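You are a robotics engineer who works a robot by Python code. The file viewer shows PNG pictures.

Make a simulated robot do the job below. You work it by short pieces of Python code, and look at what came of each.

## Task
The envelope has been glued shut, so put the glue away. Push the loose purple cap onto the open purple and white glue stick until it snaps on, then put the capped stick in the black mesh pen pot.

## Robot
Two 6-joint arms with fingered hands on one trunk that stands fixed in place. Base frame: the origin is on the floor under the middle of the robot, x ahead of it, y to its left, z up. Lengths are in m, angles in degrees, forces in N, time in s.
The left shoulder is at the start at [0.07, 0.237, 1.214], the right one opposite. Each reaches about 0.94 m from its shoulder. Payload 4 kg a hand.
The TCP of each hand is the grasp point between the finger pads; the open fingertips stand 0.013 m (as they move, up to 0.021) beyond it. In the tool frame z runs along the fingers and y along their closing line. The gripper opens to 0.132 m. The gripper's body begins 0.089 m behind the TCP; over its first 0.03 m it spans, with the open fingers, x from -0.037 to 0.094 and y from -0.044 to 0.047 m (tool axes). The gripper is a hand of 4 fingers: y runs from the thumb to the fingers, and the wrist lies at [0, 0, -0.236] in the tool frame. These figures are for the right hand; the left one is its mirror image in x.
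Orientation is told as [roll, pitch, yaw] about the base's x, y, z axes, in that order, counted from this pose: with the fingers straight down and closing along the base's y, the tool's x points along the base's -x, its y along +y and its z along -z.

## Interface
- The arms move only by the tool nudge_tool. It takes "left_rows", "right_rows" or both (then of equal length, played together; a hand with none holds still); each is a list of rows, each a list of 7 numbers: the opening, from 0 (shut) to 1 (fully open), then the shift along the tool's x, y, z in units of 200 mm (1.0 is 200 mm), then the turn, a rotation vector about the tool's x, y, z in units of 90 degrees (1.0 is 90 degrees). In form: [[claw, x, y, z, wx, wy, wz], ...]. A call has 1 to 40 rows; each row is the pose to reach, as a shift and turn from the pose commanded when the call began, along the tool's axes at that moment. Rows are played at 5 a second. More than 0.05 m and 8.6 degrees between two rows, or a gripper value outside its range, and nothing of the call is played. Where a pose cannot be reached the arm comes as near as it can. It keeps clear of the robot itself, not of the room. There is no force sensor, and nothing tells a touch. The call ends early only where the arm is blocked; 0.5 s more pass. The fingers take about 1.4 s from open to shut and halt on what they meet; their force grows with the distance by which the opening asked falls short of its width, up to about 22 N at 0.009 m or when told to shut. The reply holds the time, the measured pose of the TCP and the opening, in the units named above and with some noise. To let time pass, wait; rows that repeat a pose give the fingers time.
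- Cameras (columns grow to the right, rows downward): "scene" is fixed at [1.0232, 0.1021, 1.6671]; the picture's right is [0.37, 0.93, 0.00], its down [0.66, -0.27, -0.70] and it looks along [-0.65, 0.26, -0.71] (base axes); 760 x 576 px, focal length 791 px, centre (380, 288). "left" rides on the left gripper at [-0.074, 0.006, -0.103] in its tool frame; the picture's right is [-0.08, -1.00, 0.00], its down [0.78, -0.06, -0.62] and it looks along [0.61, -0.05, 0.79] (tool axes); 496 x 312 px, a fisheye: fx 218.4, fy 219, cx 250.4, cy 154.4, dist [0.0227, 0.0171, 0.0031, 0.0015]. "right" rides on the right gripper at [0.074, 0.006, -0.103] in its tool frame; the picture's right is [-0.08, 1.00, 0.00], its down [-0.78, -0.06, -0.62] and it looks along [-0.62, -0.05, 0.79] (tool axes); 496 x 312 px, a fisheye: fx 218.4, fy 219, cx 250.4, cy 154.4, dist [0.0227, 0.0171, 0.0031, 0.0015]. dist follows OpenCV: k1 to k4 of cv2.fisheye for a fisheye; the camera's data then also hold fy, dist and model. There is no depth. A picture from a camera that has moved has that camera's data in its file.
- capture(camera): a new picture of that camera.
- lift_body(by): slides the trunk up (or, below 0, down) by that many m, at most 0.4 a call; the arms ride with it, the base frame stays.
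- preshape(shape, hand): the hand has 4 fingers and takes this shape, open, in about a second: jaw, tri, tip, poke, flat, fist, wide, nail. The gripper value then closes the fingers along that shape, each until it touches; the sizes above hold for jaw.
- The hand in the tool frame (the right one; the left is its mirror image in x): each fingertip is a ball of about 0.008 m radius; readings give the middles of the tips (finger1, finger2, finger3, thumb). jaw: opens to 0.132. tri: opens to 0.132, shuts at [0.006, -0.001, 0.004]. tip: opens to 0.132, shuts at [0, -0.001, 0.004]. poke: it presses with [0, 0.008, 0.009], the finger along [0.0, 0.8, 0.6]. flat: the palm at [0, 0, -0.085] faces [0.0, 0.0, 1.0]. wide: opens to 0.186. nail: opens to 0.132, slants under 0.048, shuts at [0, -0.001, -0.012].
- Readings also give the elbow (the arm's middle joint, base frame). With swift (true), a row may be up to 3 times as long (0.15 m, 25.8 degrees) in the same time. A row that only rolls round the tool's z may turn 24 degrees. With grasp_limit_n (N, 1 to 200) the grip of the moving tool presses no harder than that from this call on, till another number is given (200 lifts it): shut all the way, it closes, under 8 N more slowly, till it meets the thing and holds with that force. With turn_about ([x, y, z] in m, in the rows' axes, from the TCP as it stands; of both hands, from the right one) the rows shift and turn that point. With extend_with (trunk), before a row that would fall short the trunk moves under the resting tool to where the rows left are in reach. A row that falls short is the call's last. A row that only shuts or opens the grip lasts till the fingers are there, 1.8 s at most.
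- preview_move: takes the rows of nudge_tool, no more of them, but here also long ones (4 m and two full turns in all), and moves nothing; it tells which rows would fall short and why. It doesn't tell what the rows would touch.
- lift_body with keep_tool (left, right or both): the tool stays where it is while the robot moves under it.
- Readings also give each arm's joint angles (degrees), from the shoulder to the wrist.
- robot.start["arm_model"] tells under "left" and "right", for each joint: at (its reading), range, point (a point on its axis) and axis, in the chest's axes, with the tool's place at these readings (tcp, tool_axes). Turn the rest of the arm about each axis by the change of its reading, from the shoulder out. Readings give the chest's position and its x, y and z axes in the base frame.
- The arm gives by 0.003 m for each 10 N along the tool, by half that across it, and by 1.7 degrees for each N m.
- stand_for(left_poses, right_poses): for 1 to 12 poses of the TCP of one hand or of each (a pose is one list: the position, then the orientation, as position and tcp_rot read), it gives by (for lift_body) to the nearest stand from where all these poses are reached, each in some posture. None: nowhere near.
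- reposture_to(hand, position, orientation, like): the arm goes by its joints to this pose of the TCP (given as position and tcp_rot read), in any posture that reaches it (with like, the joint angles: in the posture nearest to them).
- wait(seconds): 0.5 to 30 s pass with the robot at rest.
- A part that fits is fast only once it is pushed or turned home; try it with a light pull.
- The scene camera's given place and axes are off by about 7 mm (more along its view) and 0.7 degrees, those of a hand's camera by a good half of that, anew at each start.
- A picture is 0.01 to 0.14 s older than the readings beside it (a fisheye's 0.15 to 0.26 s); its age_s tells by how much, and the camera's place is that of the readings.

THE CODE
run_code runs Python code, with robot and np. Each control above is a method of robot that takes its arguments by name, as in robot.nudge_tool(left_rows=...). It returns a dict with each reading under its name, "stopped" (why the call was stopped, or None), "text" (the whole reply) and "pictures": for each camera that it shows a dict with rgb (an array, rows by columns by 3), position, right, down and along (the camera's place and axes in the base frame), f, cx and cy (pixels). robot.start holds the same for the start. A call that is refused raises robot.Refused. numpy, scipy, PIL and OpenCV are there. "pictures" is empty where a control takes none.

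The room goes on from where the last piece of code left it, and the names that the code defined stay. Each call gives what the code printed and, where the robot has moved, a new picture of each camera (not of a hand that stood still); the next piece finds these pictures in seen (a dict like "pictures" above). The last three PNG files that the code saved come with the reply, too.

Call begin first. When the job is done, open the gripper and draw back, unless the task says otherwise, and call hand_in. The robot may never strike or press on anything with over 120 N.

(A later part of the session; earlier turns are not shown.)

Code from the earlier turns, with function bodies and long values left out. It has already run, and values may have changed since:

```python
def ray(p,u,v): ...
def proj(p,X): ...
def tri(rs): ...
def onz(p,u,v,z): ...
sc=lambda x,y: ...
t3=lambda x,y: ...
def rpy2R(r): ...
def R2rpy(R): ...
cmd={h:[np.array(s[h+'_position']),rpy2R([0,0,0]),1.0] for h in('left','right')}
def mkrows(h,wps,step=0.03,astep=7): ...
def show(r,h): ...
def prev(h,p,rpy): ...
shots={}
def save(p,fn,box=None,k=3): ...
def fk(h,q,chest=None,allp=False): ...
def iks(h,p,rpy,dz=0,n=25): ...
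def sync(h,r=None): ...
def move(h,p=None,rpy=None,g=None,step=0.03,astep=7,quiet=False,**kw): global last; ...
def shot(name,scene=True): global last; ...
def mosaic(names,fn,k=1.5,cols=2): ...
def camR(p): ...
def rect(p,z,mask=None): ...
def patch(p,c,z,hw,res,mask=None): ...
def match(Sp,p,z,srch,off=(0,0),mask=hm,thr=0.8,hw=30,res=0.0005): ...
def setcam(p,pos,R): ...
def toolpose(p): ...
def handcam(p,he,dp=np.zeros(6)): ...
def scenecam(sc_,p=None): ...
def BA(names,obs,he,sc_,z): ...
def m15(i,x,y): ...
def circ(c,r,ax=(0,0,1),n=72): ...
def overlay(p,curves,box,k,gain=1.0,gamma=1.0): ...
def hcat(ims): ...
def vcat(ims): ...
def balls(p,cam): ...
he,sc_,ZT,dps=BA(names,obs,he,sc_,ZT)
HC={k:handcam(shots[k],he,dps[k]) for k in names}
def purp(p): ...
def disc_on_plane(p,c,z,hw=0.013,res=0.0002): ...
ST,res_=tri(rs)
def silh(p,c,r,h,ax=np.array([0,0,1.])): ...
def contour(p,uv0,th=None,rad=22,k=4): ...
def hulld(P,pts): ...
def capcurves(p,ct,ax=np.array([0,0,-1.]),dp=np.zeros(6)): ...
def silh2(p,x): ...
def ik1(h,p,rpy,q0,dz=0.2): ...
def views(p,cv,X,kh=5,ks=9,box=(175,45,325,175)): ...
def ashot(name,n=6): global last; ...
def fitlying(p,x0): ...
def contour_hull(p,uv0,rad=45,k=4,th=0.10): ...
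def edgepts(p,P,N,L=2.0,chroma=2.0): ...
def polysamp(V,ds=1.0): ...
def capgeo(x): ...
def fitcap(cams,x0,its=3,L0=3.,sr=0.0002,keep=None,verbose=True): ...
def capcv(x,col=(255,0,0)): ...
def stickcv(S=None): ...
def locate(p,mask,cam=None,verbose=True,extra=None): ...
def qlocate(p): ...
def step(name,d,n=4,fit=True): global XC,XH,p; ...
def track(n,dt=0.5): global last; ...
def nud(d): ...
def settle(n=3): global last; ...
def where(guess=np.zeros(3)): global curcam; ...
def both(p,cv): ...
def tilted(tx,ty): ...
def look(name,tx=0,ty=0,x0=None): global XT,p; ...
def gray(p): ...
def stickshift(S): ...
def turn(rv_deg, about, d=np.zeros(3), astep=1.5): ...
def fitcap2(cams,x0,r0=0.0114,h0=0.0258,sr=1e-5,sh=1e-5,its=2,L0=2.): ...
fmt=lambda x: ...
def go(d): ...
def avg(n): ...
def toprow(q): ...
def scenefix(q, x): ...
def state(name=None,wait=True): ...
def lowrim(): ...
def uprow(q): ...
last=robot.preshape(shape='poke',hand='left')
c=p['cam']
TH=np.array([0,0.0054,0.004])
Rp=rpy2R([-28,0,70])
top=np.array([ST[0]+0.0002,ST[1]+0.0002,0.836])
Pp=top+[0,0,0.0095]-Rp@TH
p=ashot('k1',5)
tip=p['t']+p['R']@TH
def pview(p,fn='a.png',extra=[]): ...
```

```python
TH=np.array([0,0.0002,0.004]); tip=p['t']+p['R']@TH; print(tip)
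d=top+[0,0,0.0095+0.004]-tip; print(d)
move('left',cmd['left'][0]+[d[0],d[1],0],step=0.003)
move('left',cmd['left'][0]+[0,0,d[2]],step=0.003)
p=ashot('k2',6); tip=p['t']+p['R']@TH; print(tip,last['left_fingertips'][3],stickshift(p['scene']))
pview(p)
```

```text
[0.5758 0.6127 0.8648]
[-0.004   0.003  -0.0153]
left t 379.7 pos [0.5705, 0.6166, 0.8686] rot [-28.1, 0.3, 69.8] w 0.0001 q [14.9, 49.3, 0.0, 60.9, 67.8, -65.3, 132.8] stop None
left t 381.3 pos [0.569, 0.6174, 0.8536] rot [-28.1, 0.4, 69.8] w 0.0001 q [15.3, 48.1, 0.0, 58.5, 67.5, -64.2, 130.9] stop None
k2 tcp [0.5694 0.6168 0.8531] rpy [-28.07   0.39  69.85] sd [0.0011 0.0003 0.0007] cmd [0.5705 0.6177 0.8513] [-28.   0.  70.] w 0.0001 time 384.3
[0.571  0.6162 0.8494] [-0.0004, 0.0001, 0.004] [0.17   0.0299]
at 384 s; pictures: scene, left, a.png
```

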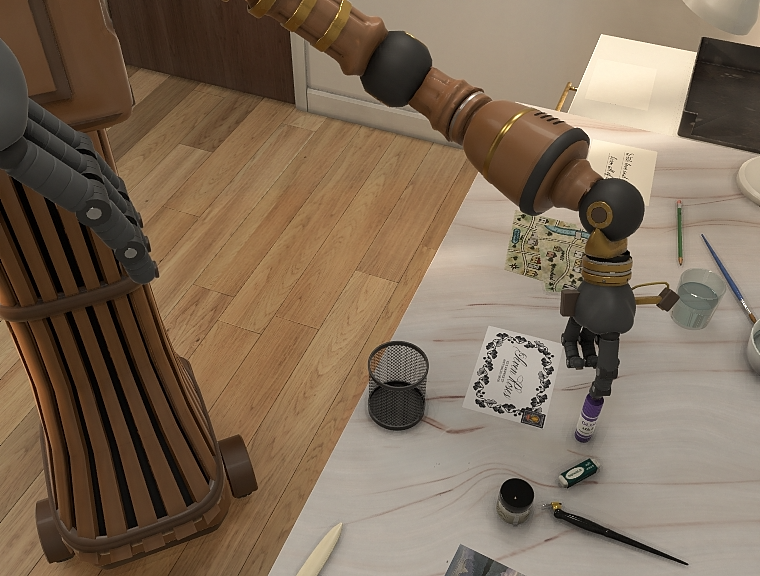

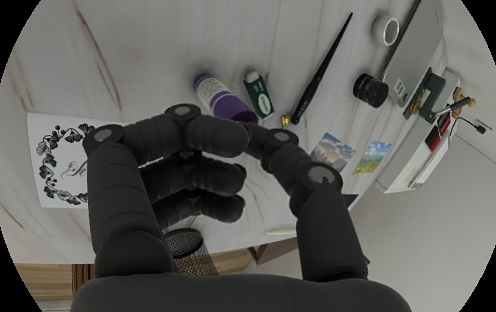

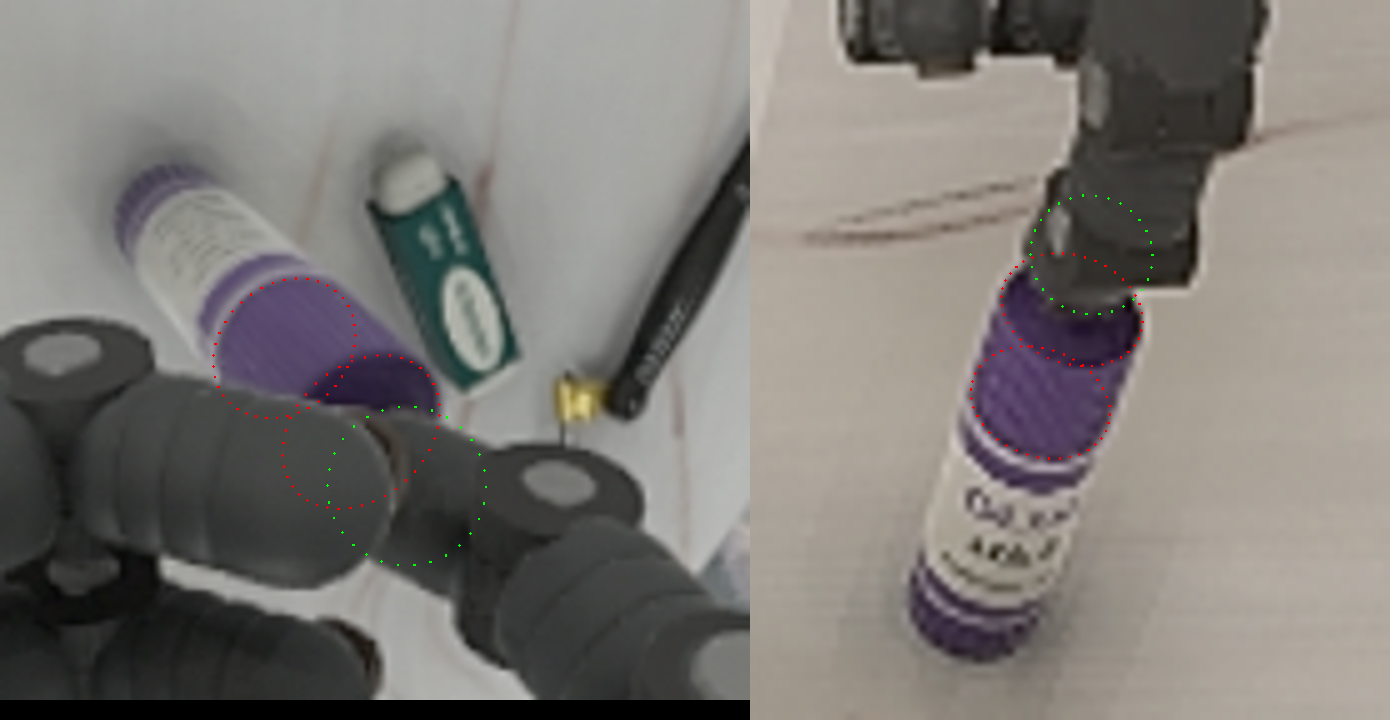

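```python
z0=cmd['left'][0][2]; base=p['t']-cmd['left'][0]; log=[]
def pstep(d):
    global last
    go(d); r1=last; last=robot.wait(seconds=0.5)
    S=scenecam(sc_,dict(robot.capture(camera='scene')['pictures']['scene'])); q=robot.capture(camera='left')['pictures']['left']
    t=np.mean([r1['left_position'],last['left_position'],toolpose(q)[0]],0); lag=(t-cmd['left'][0]-base)*1000; ss=stickshift(S)-[0.17,0.03]
    print('down %.1f'%((z0-cmd['left'][0][2])*1000),'lag',lag.round(1),'thumb',last['left_fingertips'][3],'rot',last['left_tcp_rot'],'stick',ss.round(2))
    log.append((S,q)); return lag,ss
for i in range(9):
    lag,ss=pstep([0,0,-1])
    if np.hypot(*ss)>2.5 or lag[2]>3: break
p=ashot('k3',1); pview(p)
```

```text
down 1.0 lag [-1.2  0.1  0.8] thumb [-0.0004, 0.0001, 0.004] rot [-28.1, 0.4, 69.9] stick [-0. -0.]
down 2.0 lag [0.  0.2 0.5] thumb [0.0, -0.0004, 0.0037] rot [-28.0, 0.4, 69.9] stick [ 0.13 -0.08]
down 3.0 lag [-0.1 -1.   1.9] thumb [0.0, -0.0004, 0.0037] rot [-28.1, 0.3, 69.9] stick [-0.4  -0.68]
down 4.0 lag [ 0.5 -0.1  1.3] thumb [0.0, -0.0004, 0.0037] rot [-28.3, 0.3, 70.0] stick [ 0.45 -0.26]
down 5.0 lag [ 0.9 -0.2  2.2] thumb [0.0, -0.0004, 0.0037] rot [-28.3, 0.2, 70.0] stick [ 1.2  -0.43]
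down 6.0 lag [ 2.1 -0.4  3.6] thumb [0.0, -0.0004, 0.0037] rot [-28.3, 0.3, 69.9] stick [ 1.56 -0.7 ]
k3 tcp [0.5719 0.6164 0.851 ] rpy [-28.33   0.27  69.91] sd [0.0007 0.0002 0.0001] cmd [0.5705 0.6177 0.8453] [-28.   0.  70.] w 0.0001 time 391.3
at 391 s; pictures: scene, a.png
```

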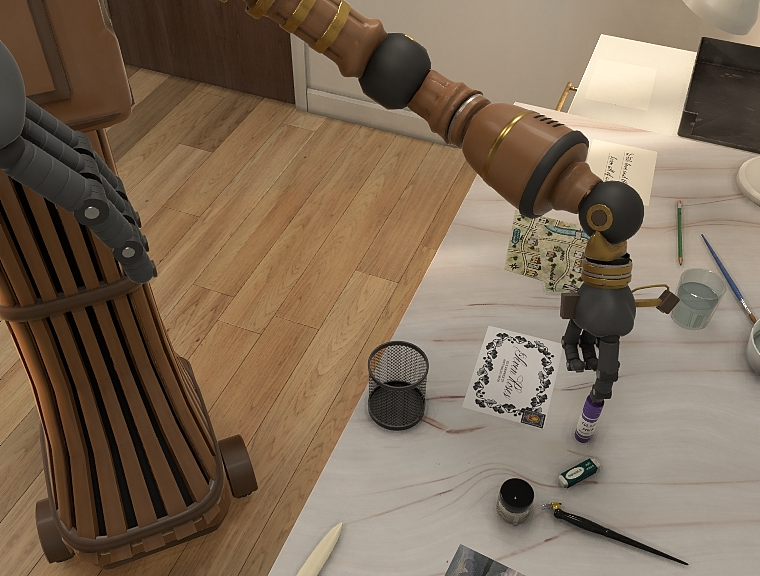

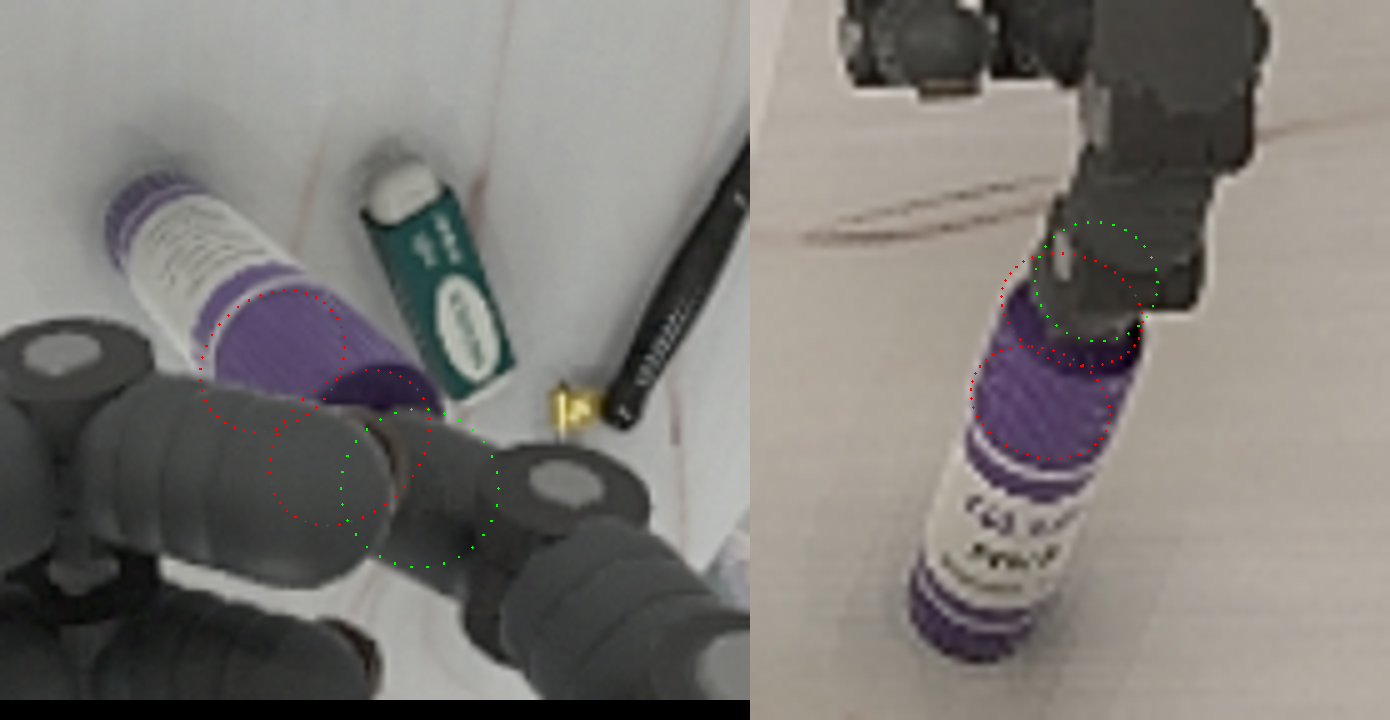

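```python
lag,ss=pstep([-1.5,0.6,0])
for i in range(8):
    lag,ss=pstep([-0.5-0.5*ss[0],0.15-0.5*ss[1],-1])
    if np.hypot(*ss)>3.5 or lag[2]>8: break
p=ashot('k4',1); pview(p)
hcat([overlay(S,[],(570,385,615,450),6) for S,q in log[::3]]).save('b.png')
```

```text
down 6.0 lag [ 0.4 -0.2  4.3] thumb [0.0003, -0.0003, 0.0033] rot [-28.3, 0.4, 69.9] stick [-0.75  0.41]
down 7.0 lag [ 0.4 -0.1  5.4] thumb [0.0001, -0.0007, 0.0038] rot [-28.3, 0.3, 69.9] stick [ 0.11 -0.06]
down 8.0 lag [ 2.3 -0.4  5.7] thumb [0.0, -0.0002, 0.0027] rot [-28.2, 0.0, 69.9] stick [-1.02  1.  ]
down 9.0 lag [ 1.9 -0.1  6.3] thumb [-0.0004, -0.001, 0.0035] rot [-28.2, 0.0, 69.8] stick [-0.43  0.22]
down 10.0 lag [0.9 0.6 7.8] thumb [-0.0001, 0.0013, 0.0028] rot [-28.2, -0.1, 69.7] stick [-1.99  1.28]
down 11.0 lag [0.3 0.9 8.7] thumb [-0.0003, -0.0009, 0.004] rot [-28.3, -0.1, 69.7] stick [ 0.51 -0.06]
k4 tcp [0.5698 0.6172 0.8508] rpy [-28.4   -0.06  69.6 ] sd [0.0004 0.0003 0.0009] cmd [0.5685 0.6176 0.8403] [-28.   0.  70.] w 0.0001 time 400.1
at 400 s; pictures: scene, a.png, b.png
```

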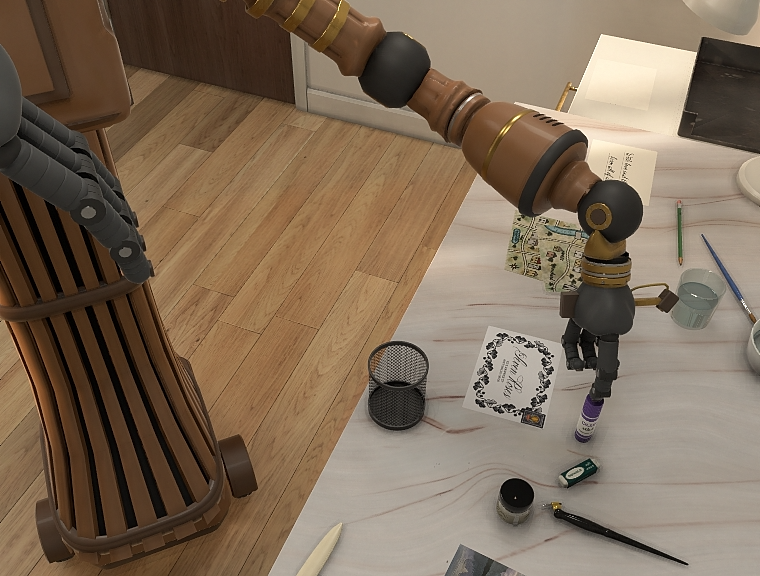

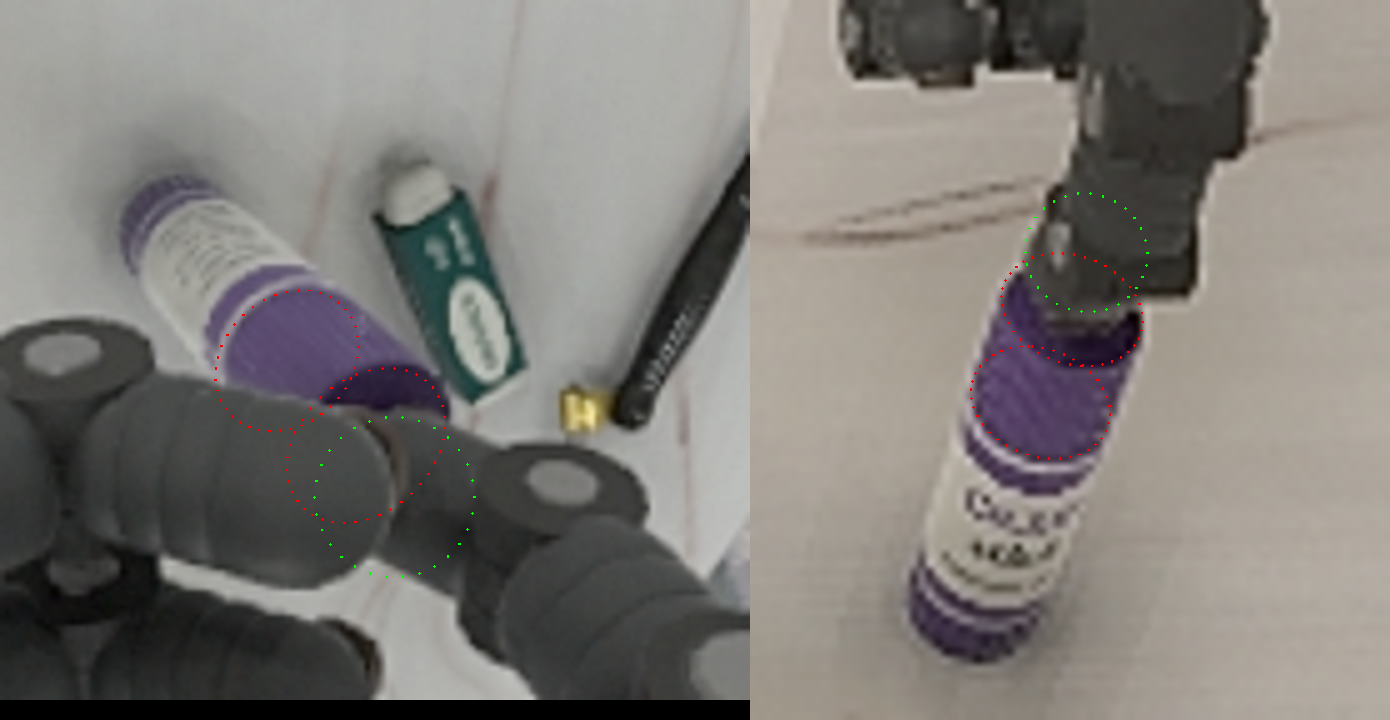

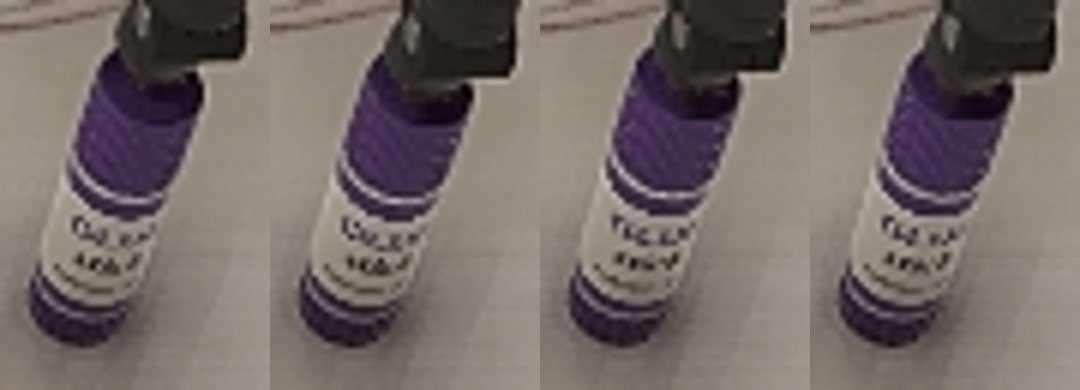

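```python
for i in range(6):
    lag,ss=pstep([0.35-0.4*ss[0],-0.4*ss[1],1.8])
move('left',cmd['left'][0]+[0,0,0.05],step=0.008)
p=ashot('k5',3); print(stickshift(p['scene']))
x,e=fitcap2([p['cam'],p['scene']],np.r_[ST[:2],0.8105,0,0,0.0113,0.0256],r0=0.0113,h0=0.0256,its=3,L0=1.5); print(fmt(x),e)
hcat([overlay(S,[],(570,385,615,450),12) for S in (shots['h0']['scene'],p['scene'])]).save('b.png')
A=shots['h0']['scene']['rgb'][385:450,570:615].astype(float);B=p['scene']['rgb'][385:450,570:615].astype(float)
for nm,I in (('before',A),('after',B)): print(nm,I[5:45,18:22,1].mean(1).round().astype(int))
```

```text
down 9.2 lag [1.4 1.  7.3] thumb [0.0002, 0.0001, 0.0039] rot [-28.3, -0.1, 69.8] stick [-0.27 -0.08]
down 7.4 lag [0.9 0.1 6. ] thumb [0.0004, 0.0009, 0.002] rot [-28.2, 0.0, 69.7] stick [-0.64  0.17]
down 5.6 lag [ 0.8 -0.1  3.2] thumb [0.0004, 0.0003, 0.0027] rot [-28.0, 0.0, 69.6] stick [ 0.51 -0.35]
down 3.8 lag [1.2 0.9 1.8] thumb [-0.0003, 0.0004, 0.0029] rot [-28.0, 0.0, 69.7] stick [-0.41  0.61]
down 2.0 lag [0.  1.6 0.3] thumb [-0.0004, 0.0004, 0.0044] rot [-27.8, 0.3, 69.9] stick [ 1.2  -0.21]
down 0.2 lag [-0.5  1.2  0.5] thumb [0.0004, 0.0, 0.0026] rot [-27.9, 0.1, 69.8] stick [-0.25  0.11]
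left t 411.1 pos [0.5693, 0.6174, 0.9023] rot [-27.8, 0.1, 69.8] w 0.0001 q [13.6, 52.7, 0.0, 65.6, 69.6, -67.4, 136.6] stop None
k5 tcp [0.5699 0.6176 0.9017] rpy [-27.91   0.13  69.77] sd [0.0009 0.0002 0.0008] cmd [0.5703 0.6176 0.9011] [-28.   0.  70.] w 0.0001 time 412.7
[-0.0891  0.1382]
(array([ 0.77,  0.05, -8.25]), array([ 0.5, -1.4])) 0.3882135377947261
before [150 155 127  80  74  74  75  75  75  76  77  82  77  70  52  49  49  48
  47  46  48  50  43  46  48  46  40 100 114  40  39  98 144 140 113 112
 116 137 116  83]
after [142 149 115  60  51  54  54  54  53  52  52  54  54  53  50  49  48  46
  46  44  49  46  46  46  44  45  36 127  94  39  38 120 135 137 110 107
 125 135 116  82]
at 413 s; pictures: scene, left, b.png
```

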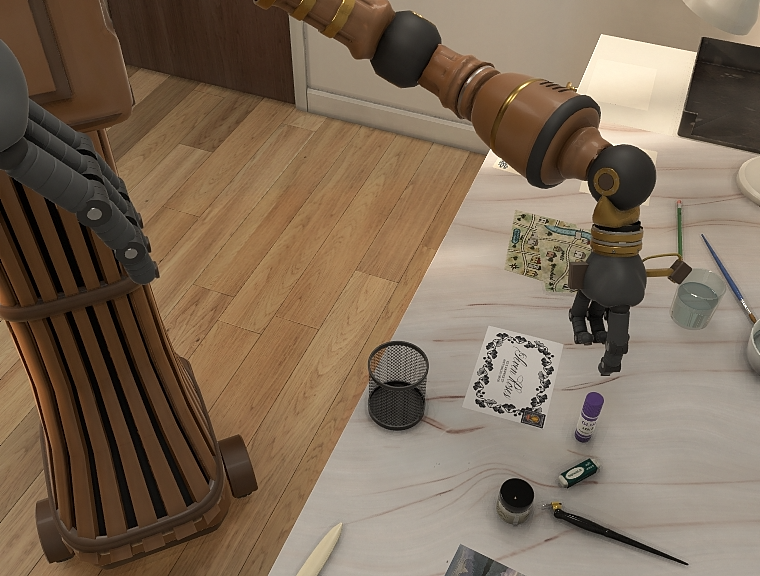

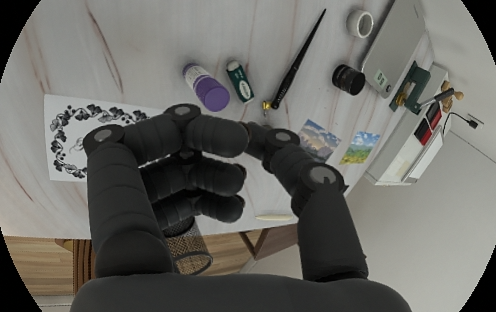

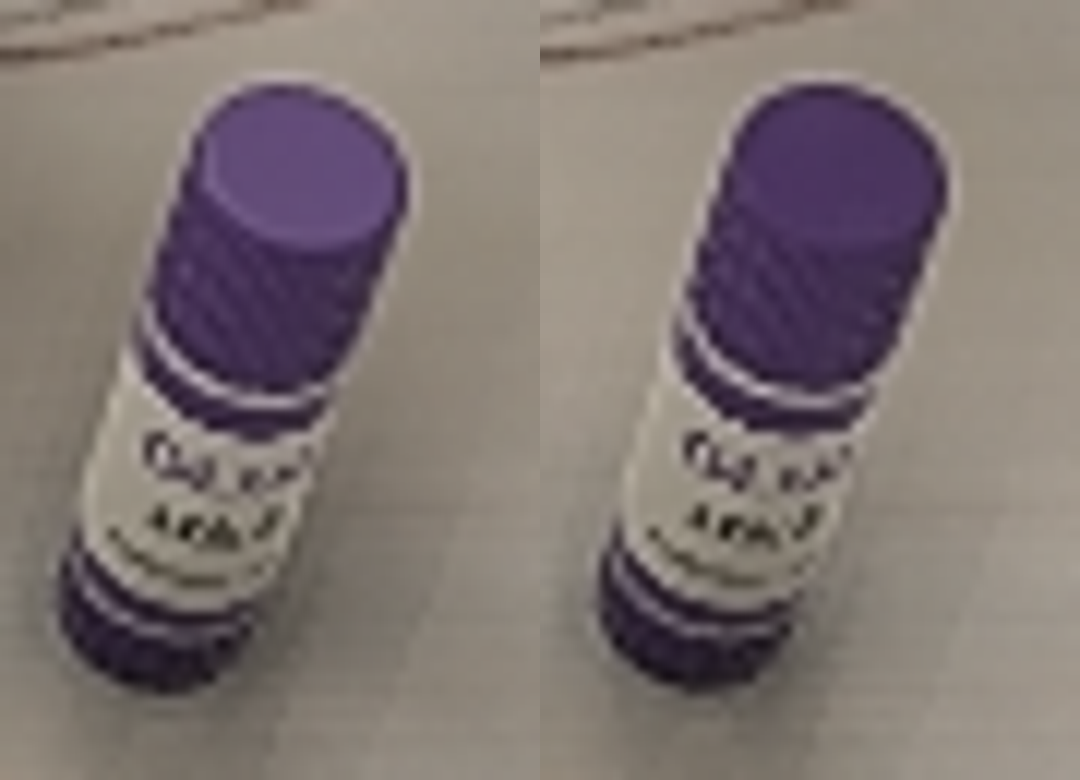

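```python
move('left',[0.5716,0.6155,0.91],[0,0,0],step=0.015,astep=5)
last=robot.lift_body(by=0.05,keep_tool='left'); show(last,'left'); print(last['chest position'])
last=robot.preshape(shape='tip',hand='left'); cmd['left'][2]=1.0
move('left',g=0.32)
move('left',[0.5716,0.6157,0.865],step=0.01)
p=ashot('q1',6)
def capfit_std(p):
    x,e=fitcap2([p['cam']],np.r_[ST[:2],0.8105,0,0,0.0113,0.0256],r0=0.0113,h0=0.0256,its=3,L0=2.5); return x,e
x,e=capfit_std(p); tp=x[:3]+capgeo(x)[1]*x[6]; print(fmt(x),e,'top',tp,'top in tool',p['R'].T@(tp-p['t']))
A=views(p,capcv(x),np.r_[ST[:2],0.83])
POT=np.array([0.4288,0.3992,0.8443])
pc=[circ(POT,0.038),circ(POT,0.034),(circ([*POT[:2],0.75],0.038),(0,255,0))]
ims=[overlay(scenecam(sc_,shots['k5']['scene']),pc,(350,330,450,440),5)]
for k in('m1','m3'):
    u=proj(HC[k],POT-[0,0,0.045]).astype(int); ims.append(overlay(HC[k],pc,(u[0]-50,u[1]-55,u[0]+50,u[1]+55),5,gamma=.7))
vcat([A,hcat(ims)]).save('a.png')
```

```text
left t 416.2 pos [0.5701, 0.6132, 0.911] rot [0.0, 0.0, -0.6] w 0.0001 q [37.2, 39.5, 0.0, 51.6, 30.5, -95.3, 66.3] stop None
left t 417.6 pos [0.5732, 0.6148, 0.9119] rot [0.1, 0.0, -0.3] w 0.0001 q [38.2, 36.9, 0.0, 43.0, 28.2, -87.8, 63.7] stop None
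[0.0009, -0.0012, 1.3944]
left t 421.2 pos [0.5709, 0.6137, 0.9123] rot [0.1, 0.0, -0.3] w 0.0426 q [38.1, 37.0, 0.0, 43.2, 28.3, -87.9, 63.8] stop None
left t 422.7 pos [0.5716, 0.614, 0.8674] rot [0.1, 0.1, -0.3] w 0.0423 q [41.8, 34.5, 0.0, 30.8, 25.4, -79.3, 60.1] stop None
q1 tcp [0.571  0.6141 0.8661] rpy [ 0.01  0.03 -0.34] sd [0.0011 0.001  0.0009] cmd [0.5716 0.6157 0.865 ] [0. 0. 0.] w 0.0423 time 425.7
(array([-1.36,  1.1 , -9.74]), array([-1.9, -0.3])) 0.3491560139636923 top [0.5694 0.6164 0.8346] top in tool [0.0016 0.0023 0.0315]
at 426 s; pictures: scene, right, left, a.png
```

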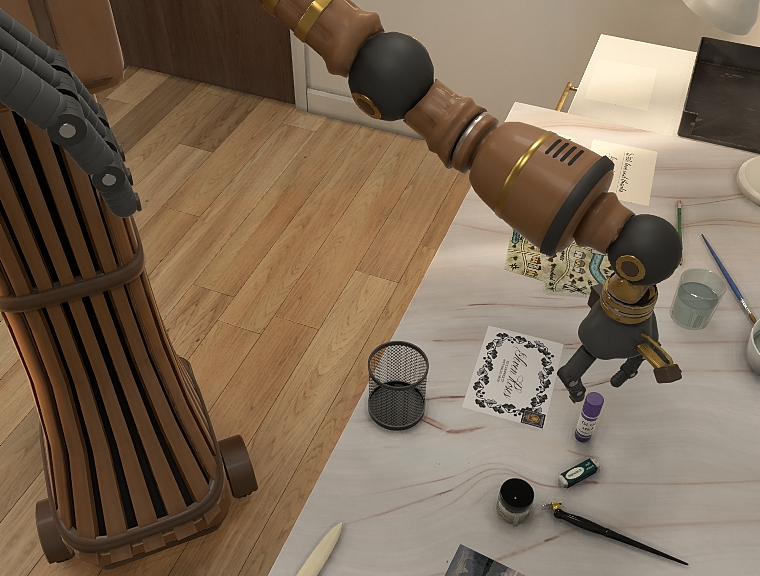

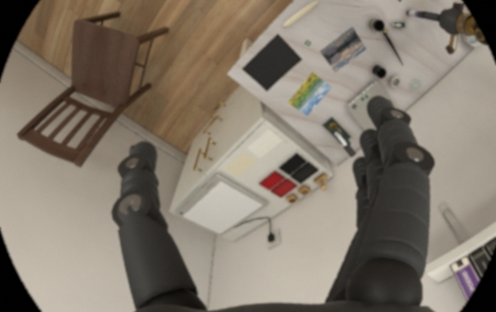

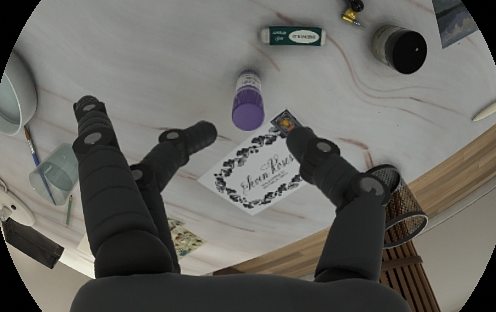

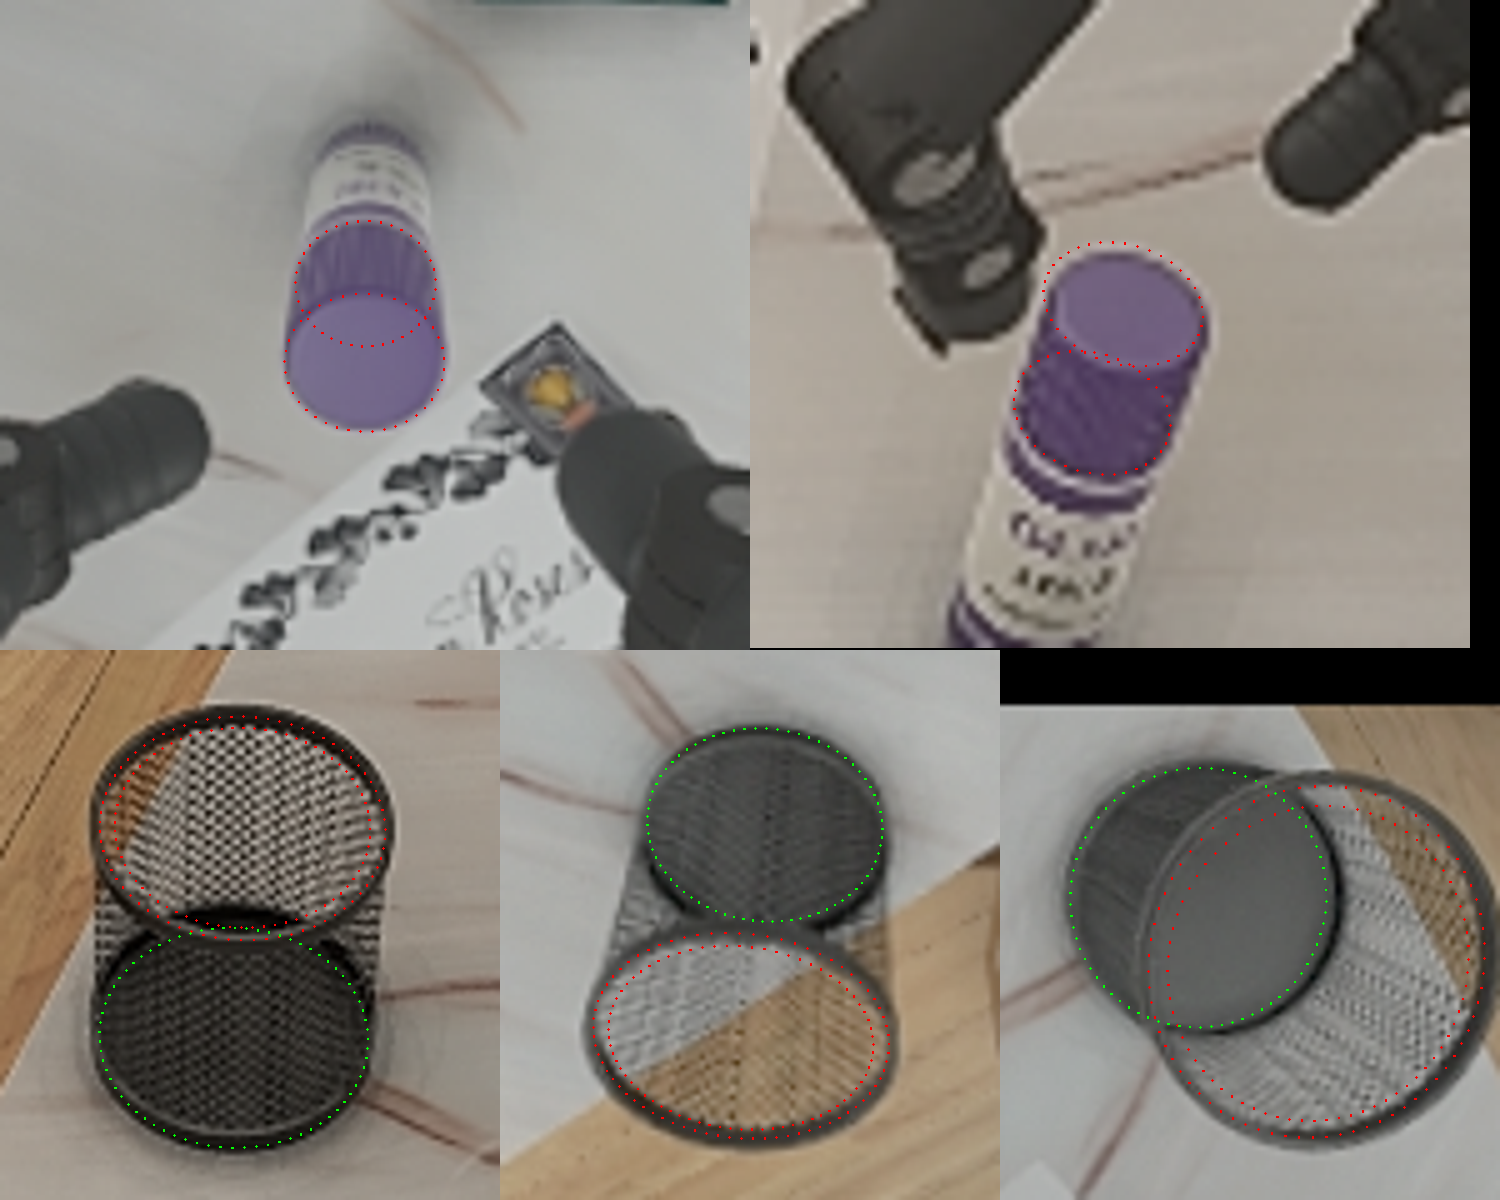

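```python
move('left',cmd['left'][0]+[-0.0003,0.0022,-0.016],step=0.005)
move('left',cmd['left'][0]+[0,0,0.8337-0.8661+0.016],step=0.005)
def topintool(p):
    c=p['cam']; x0=np.r_[ST[:2],0.8105,0,0,0.0113,0.0256]
    x,e=fitcap2([c],x0,r0=0.0113,h0=0.0256,its=4,L0=3.5); tp=x[:3]+capgeo(x)[1]*x[6]
    d=tp-c['position']; tp2=c['position']+d*(0.836-c['position'][2])/d[2]
    print(fmt(x),round(e,2),'top in tool',p['R'].T@(tp-p['t']),'with known height',p['R'].T@(tp2-p['t']),'by readings',p['R'].T@(top-p['t'])); return x
p=ashot('q2',6); x=topintool(p)
views(p,capcv(x),np.r_[ST[:2],0.83],box=(175,60,325,190)).save('a.png')
```

```text
left t 427.0 pos [0.5698, 0.6161, 0.8502] rot [0.1, 0.0, -0.3] w 0.0423 q [45.4, 33.6, 0.0, 22.6, 23.8, -74.5, 57.8] stop None
left t 428.1 pos [0.571, 0.6147, 0.8425] rot [0.1, 0.0, -0.3] w 0.0423 q [51.1, 32.8, 0.0, 11.4, 21.5, -68.7, 55.0] stop None
  NOTE ['left hand out of reach, approached as far as the arm can: row 3 (row 3: the arm is stretched; short by 0.003 m and 0.0 degrees)']
Traceback (most recent call last):
  File "code72", line 2, in <module>
    move('left',cmd['left'][0]+[0,0,0.8337-0.8661+0.016],step=0.005)
    ~~~~^^^^^^^^^^^^^^^^^^^^^^^^^^^^^^^^^^^^^^^^^^^^^^^^^^^^^^^^^^^^
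  File "code9", line 13, in move
    sync(h,r); raise RuntimeError('short or stopped: '+str(r['stopped']))
               ^^^^^^^^^^^^^^^^^^^^^^^^^^^^^^^^^^^^^^^^^^^^^^^^^^^^^^^^^^
RuntimeError: short or stopped: None
at 428 s; pictures: scene, left
```

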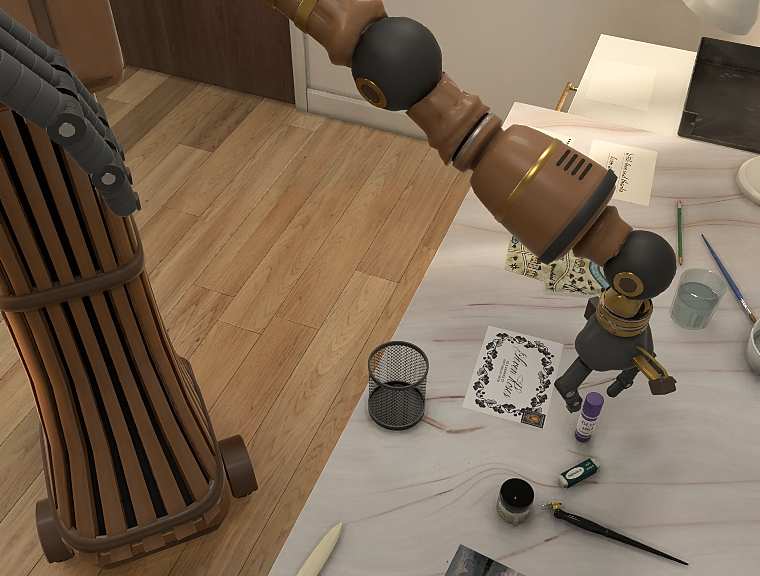

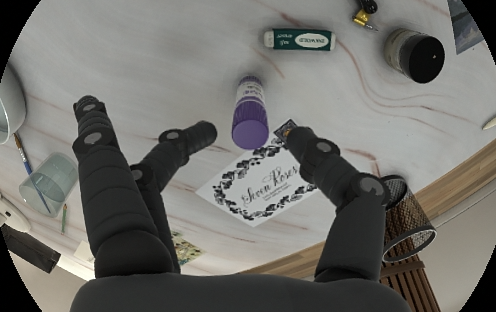

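```python
q=last['left_joint angles']
for pp in ([0.5716,0.6155,0.833],[0.429,0.399,0.955],[0.429,0.399,0.85],[0.5,0.5,0.955]): ik1('left',np.array(pp),[0,0,0],[20,30,0,70,25,-95,80],0.145)
move('left',cmd['left'][0]+[0,0,0.03],step=0.008)
last=robot.lift_body(by=-0.035,keep_tool='left'); show(last,'left'); print(last['chest position'])
p=ashot('q2',5)
cmd['left'][0]=p['t'].copy(); cmd['left'][1]=p['R'].copy()
move('left',[0.5714,0.6164,0.855],[0,0,0],step=0.005)
move('left',[0.5714,0.6164,0.834],step=0.005)
def topintool(p):
    c=p['cam']; x0=np.r_[ST[:2],0.8105,0,0,0.0113,0.0256]
    x,e=fitcap2([c],x0,r0=0.0113,h0=0.0256,its=4,L0=3.5); tp=x[:3]+capgeo(x)[1]*x[6]
    d=tp-c['position']; tp2=c['position']+d*(0.836-c['position'][2])/d[2]
    print(fmt(x),round(e,2),'top in tool',p['R'].T@(tp-p['t']),'with known height',p['R'].T@(tp2-p['t']),'by readings',p['R'].T@(top-p['t'])); return x
p=ashot('q2',6); x=topintool(p)
views(p,capcv(x),np.r_[ST[:2],0.83],box=(175,60,325,190)).save('a.png')
```

```text
[0.5716 0.6155 0.833 ] [0, 0, 0] [ 42.  35.   0.  31.  26. -79.  60.] OK elbow [0.29 0.44 1.16] wrist [0.57 0.62 1.07]
[0.429 0.399 0.955] [0, 0, 0] [   1.   42.    0.  115.   46. -110.  108.] OK elbow [0.11 0.48 1.1 ] wrist [0.43 0.4  1.19]
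[0.429 0.399 0.85 ] [0, 0, 0] [  -3.   32.    0.  104.   33. -100.   98.] OK elbow [0.09 0.43 1.06] wrist [0.43 0.4  1.09]
[0.5   0.5   0.955] [0, 0, 0] [  14.   44.    0.   92.   45. -106.   92.] OK elbow [0.16 0.49 1.12] wrist [0.5  0.5  1.19]
left t 429.4 pos [0.5694, 0.6167, 0.8723] rot [0.1, 0.0, -0.3] w 0.0423 q [41.2, 34.9, 0.0, 32.2, 25.8, -80.1, 60.3] stop None
left t 430.7 pos [0.5701, 0.6171, 0.87] rot [0.0, 0.2, -0.4] w 0.0423 q [38.3, 36.9, 0.0, 41.9, 28.1, -86.9, 63.1] stop None
[0.0004, -0.0001, 1.3594]
q2 tcp [0.5705 0.6168 0.8711] rpy [ 0.05 -0.03 -0.25] sd [0.0011 0.0004 0.0007] cmd [0.571  0.6147 0.8725] [ 0.1  0.  -0.3] w 0.0423 time 433.2
left t 434.3 pos [0.5721, 0.6168, 0.8536] rot [0.1, -0.1, -0.3] w 0.0423 q [39.8, 35.8, 0.0, 37.2, 26.9, -83.8, 61.8] stop None
left t 436.4 pos [0.5694, 0.6163, 0.833] rot [0.1, 0.0, -0.2] w 0.0423 q [41.3, 34.9, 0.0, 31.7, 25.9, -79.8, 60.2] stop None
q2 tcp [0.5696 0.617  0.8336] rpy [ 0.02 -0.05 -0.26] sd [0.001  0.0008 0.0004] cmd [0.5714 0.6164 0.834 ] [0. 0. 0.] w 0.0423 time 439.5
(array([ 0.09,  1.02, -8.83]), array([-2.1, -0.2])) 0.36 top in tool [-0.0011 -0.0006 -0.0019] with known height [-0.0015 -0.0006 -0.0024] by readings [-0.0022 -0.0013 -0.0024]
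at 439 s; pictures: scene, right, left, a.png
```

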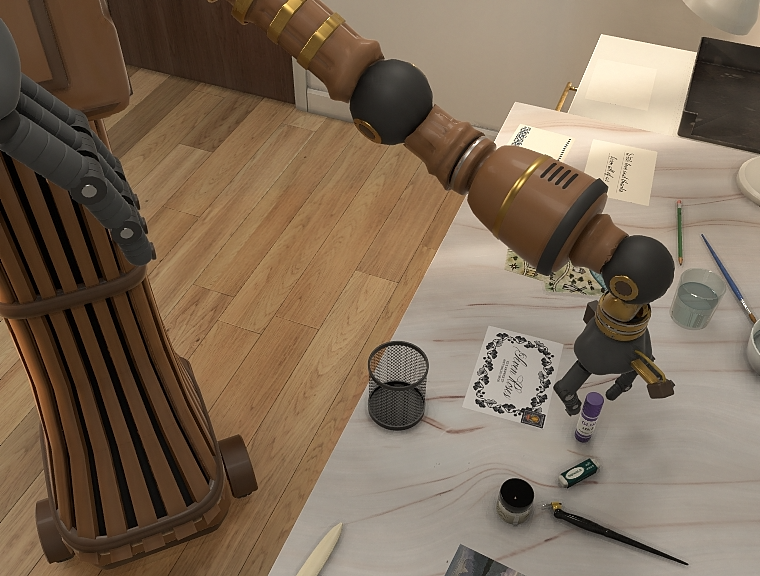

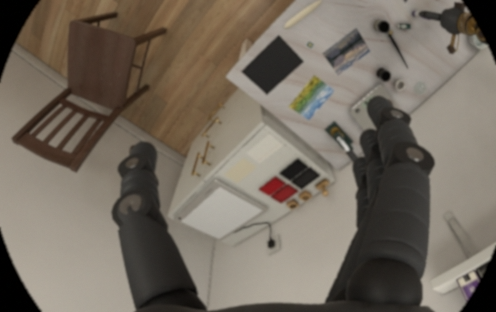

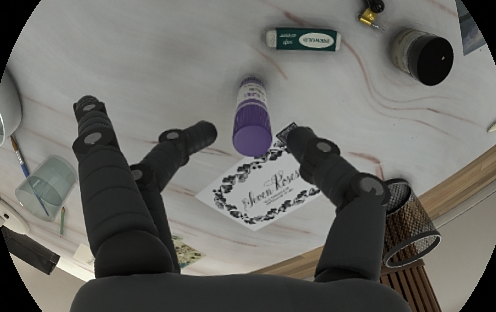

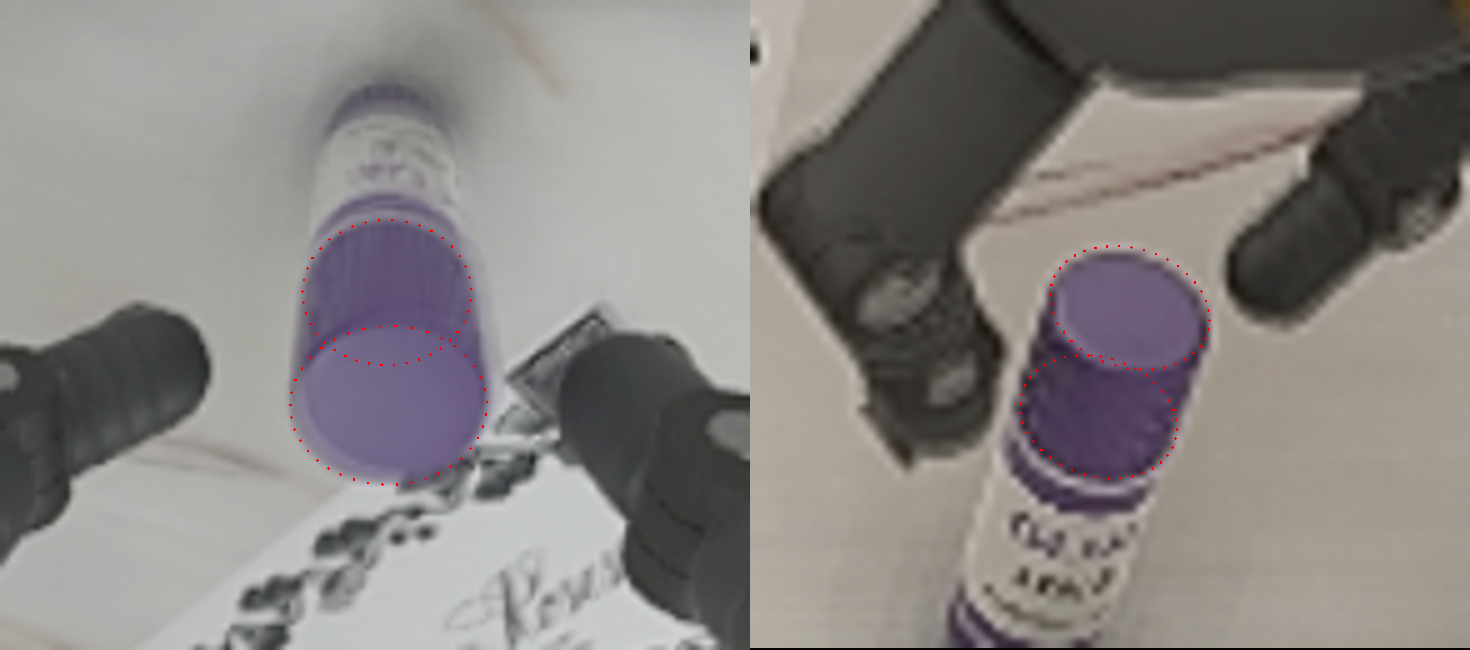

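```python
move('left',cmd['left'][0]+[0.0018,-0.0005,0],step=0.001)
move('left',g=0.215,grasp_limit_n=4)
p=ashot('q3',6); x=topintool(p)
views(p,capcv(x),np.r_[ST[:2],0.83],box=(175,60,325,190)).save('a.png')
```

```text
left t 440.9 pos [0.5727, 0.6151, 0.8336] rot [0.1, -0.1, -0.3] w 0.0423 q [42.1, 34.5, 0.0, 30.7, 25.3, -79.4, 60.1] stop None
left t 442.2 pos [0.5733, 0.6151, 0.8333] rot [0.1, -0.1, -0.3] w 0.0268 q [42.1, 34.5, 0.0, 30.7, 25.3, -79.4, 60.1] stop None
q3 tcp [0.5725 0.615  0.8332] rpy [ 0.04 -0.03 -0.28] sd [0.0014 0.0006 0.0005] cmd [0.5732 0.6159 0.834 ] [0. 0. 0.] w 0.0272 time 445.2
(array([ 0.78,  0.75, -9.47]), array([-2.2, -0.7])) 0.44 top in tool [ 0.0011  0.0009 -0.0017] with known height [ 0.0003  0.001  -0.0028] by readings [ 0.0007  0.0007 -0.0028]
at 445 s; pictures: scene, left, a.png
```

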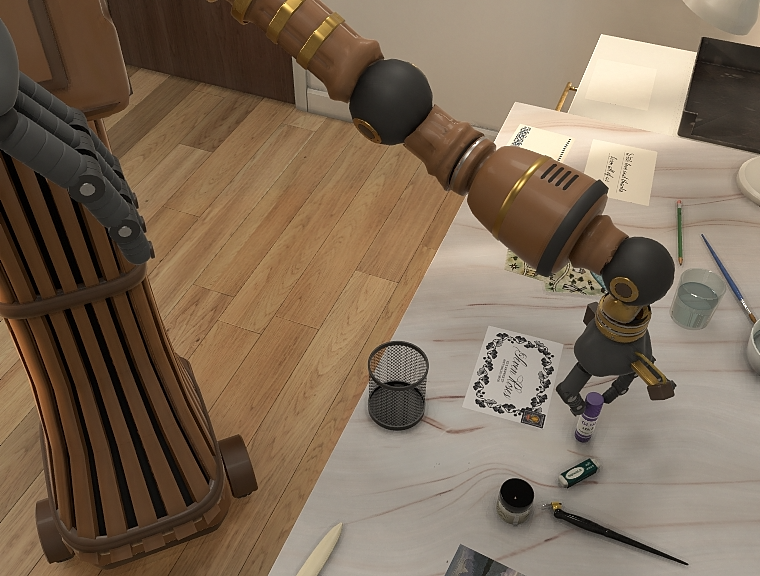

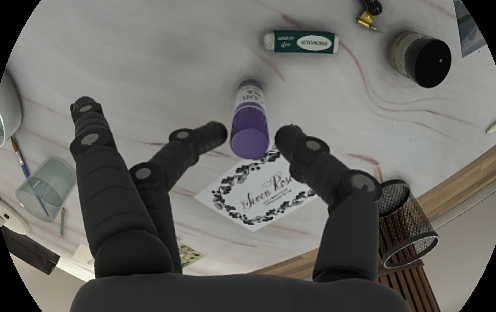

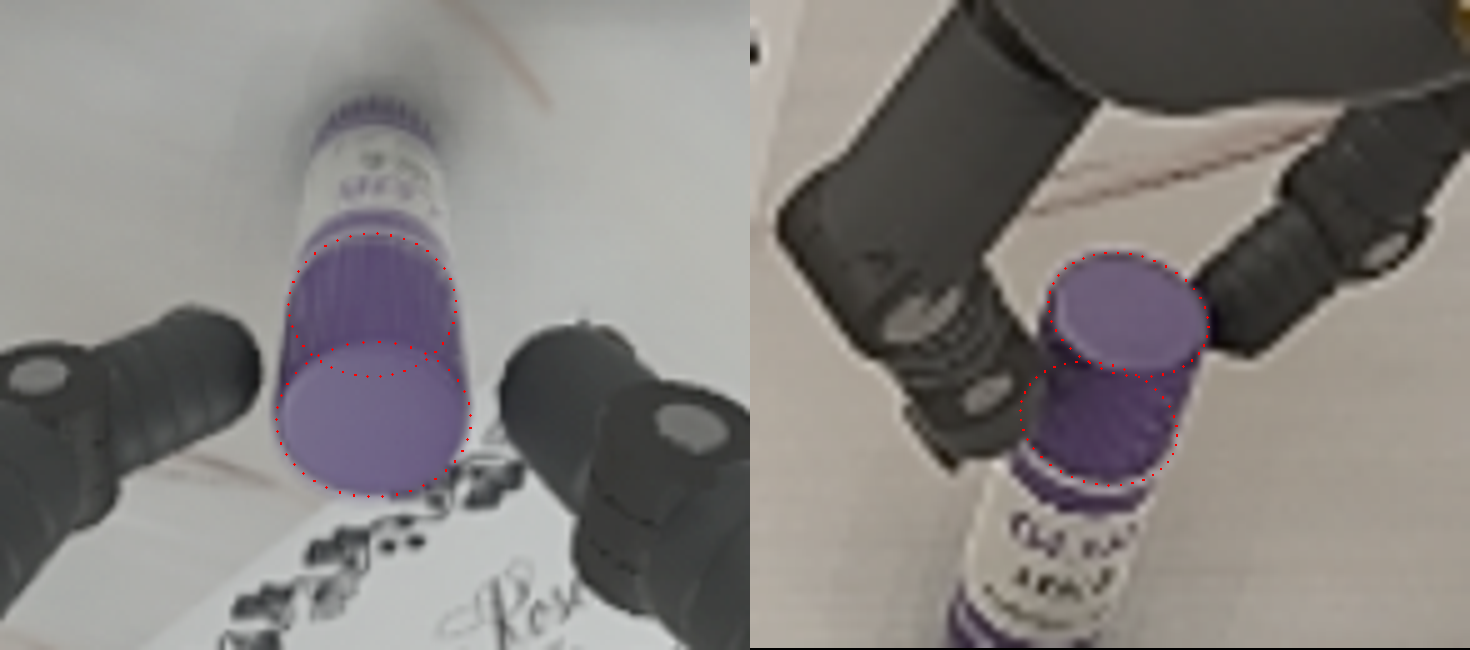

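```python
move('left',cmd['left'][0]+[-0.0003,0.0003,0],quiet=True)
move('left',g=0.135,grasp_limit_n=5)
p0=ashot('q4',3); print(last['left_fingertips'])
move('left',cmd['left'][0]+[0,0,0.005],step=0.0015)
p=ashot('q5',3); print(last['left_fingertips'])
Xv=np.r_[ST[:2],0.80]
vcat([views(q,[],Xv,box=(175,60,325,190)) for q in(p0,p)]).save('a.png')
```

```text
left t 446.8 pos [0.5734, 0.6151, 0.8327] rot [0.1, -0.1, -0.2] w 0.0205 q [42.3, 34.5, 0.0, 30.3, 25.2, -79.2, 60.0] stop None
q4 tcp [0.5729 0.6155 0.8333] rpy [ 0.05 -0.04 -0.24] sd [0.0017 0.0009 0.0006] cmd [0.5729 0.6162 0.834 ] [0. 0. 0.] w 0.0204 time 448.3
[[-0.0225, 0.0828, 0.0012], [0.0, 0.0185, 0.0044], [0.0226, 0.0906, -0.0026], [0.0006, -0.0193, 0.0036]]
left t 449.7 pos [0.5725, 0.616, 0.8379] rot [0.1, -0.1, -0.3] w 0.0204 q [41.9, 34.6, 0.0, 31.7, 25.4, -80.2, 60.3] stop None
q5 tcp [0.5735 0.6147 0.8378] rpy [-0.06 -0.05 -0.31] sd [0.0007 0.001  0.0003] cmd [0.5729 0.6162 0.839 ] [0. 0. 0.] w 0.0204 time 451.3
[[-0.0225, 0.0828, 0.0012], [0.0, 0.0185, 0.0044], [0.0226, 0.0906, -0.0026], [0.0006, -0.0193, 0.0036]]
at 451 s; pictures: scene, left, a.png
```

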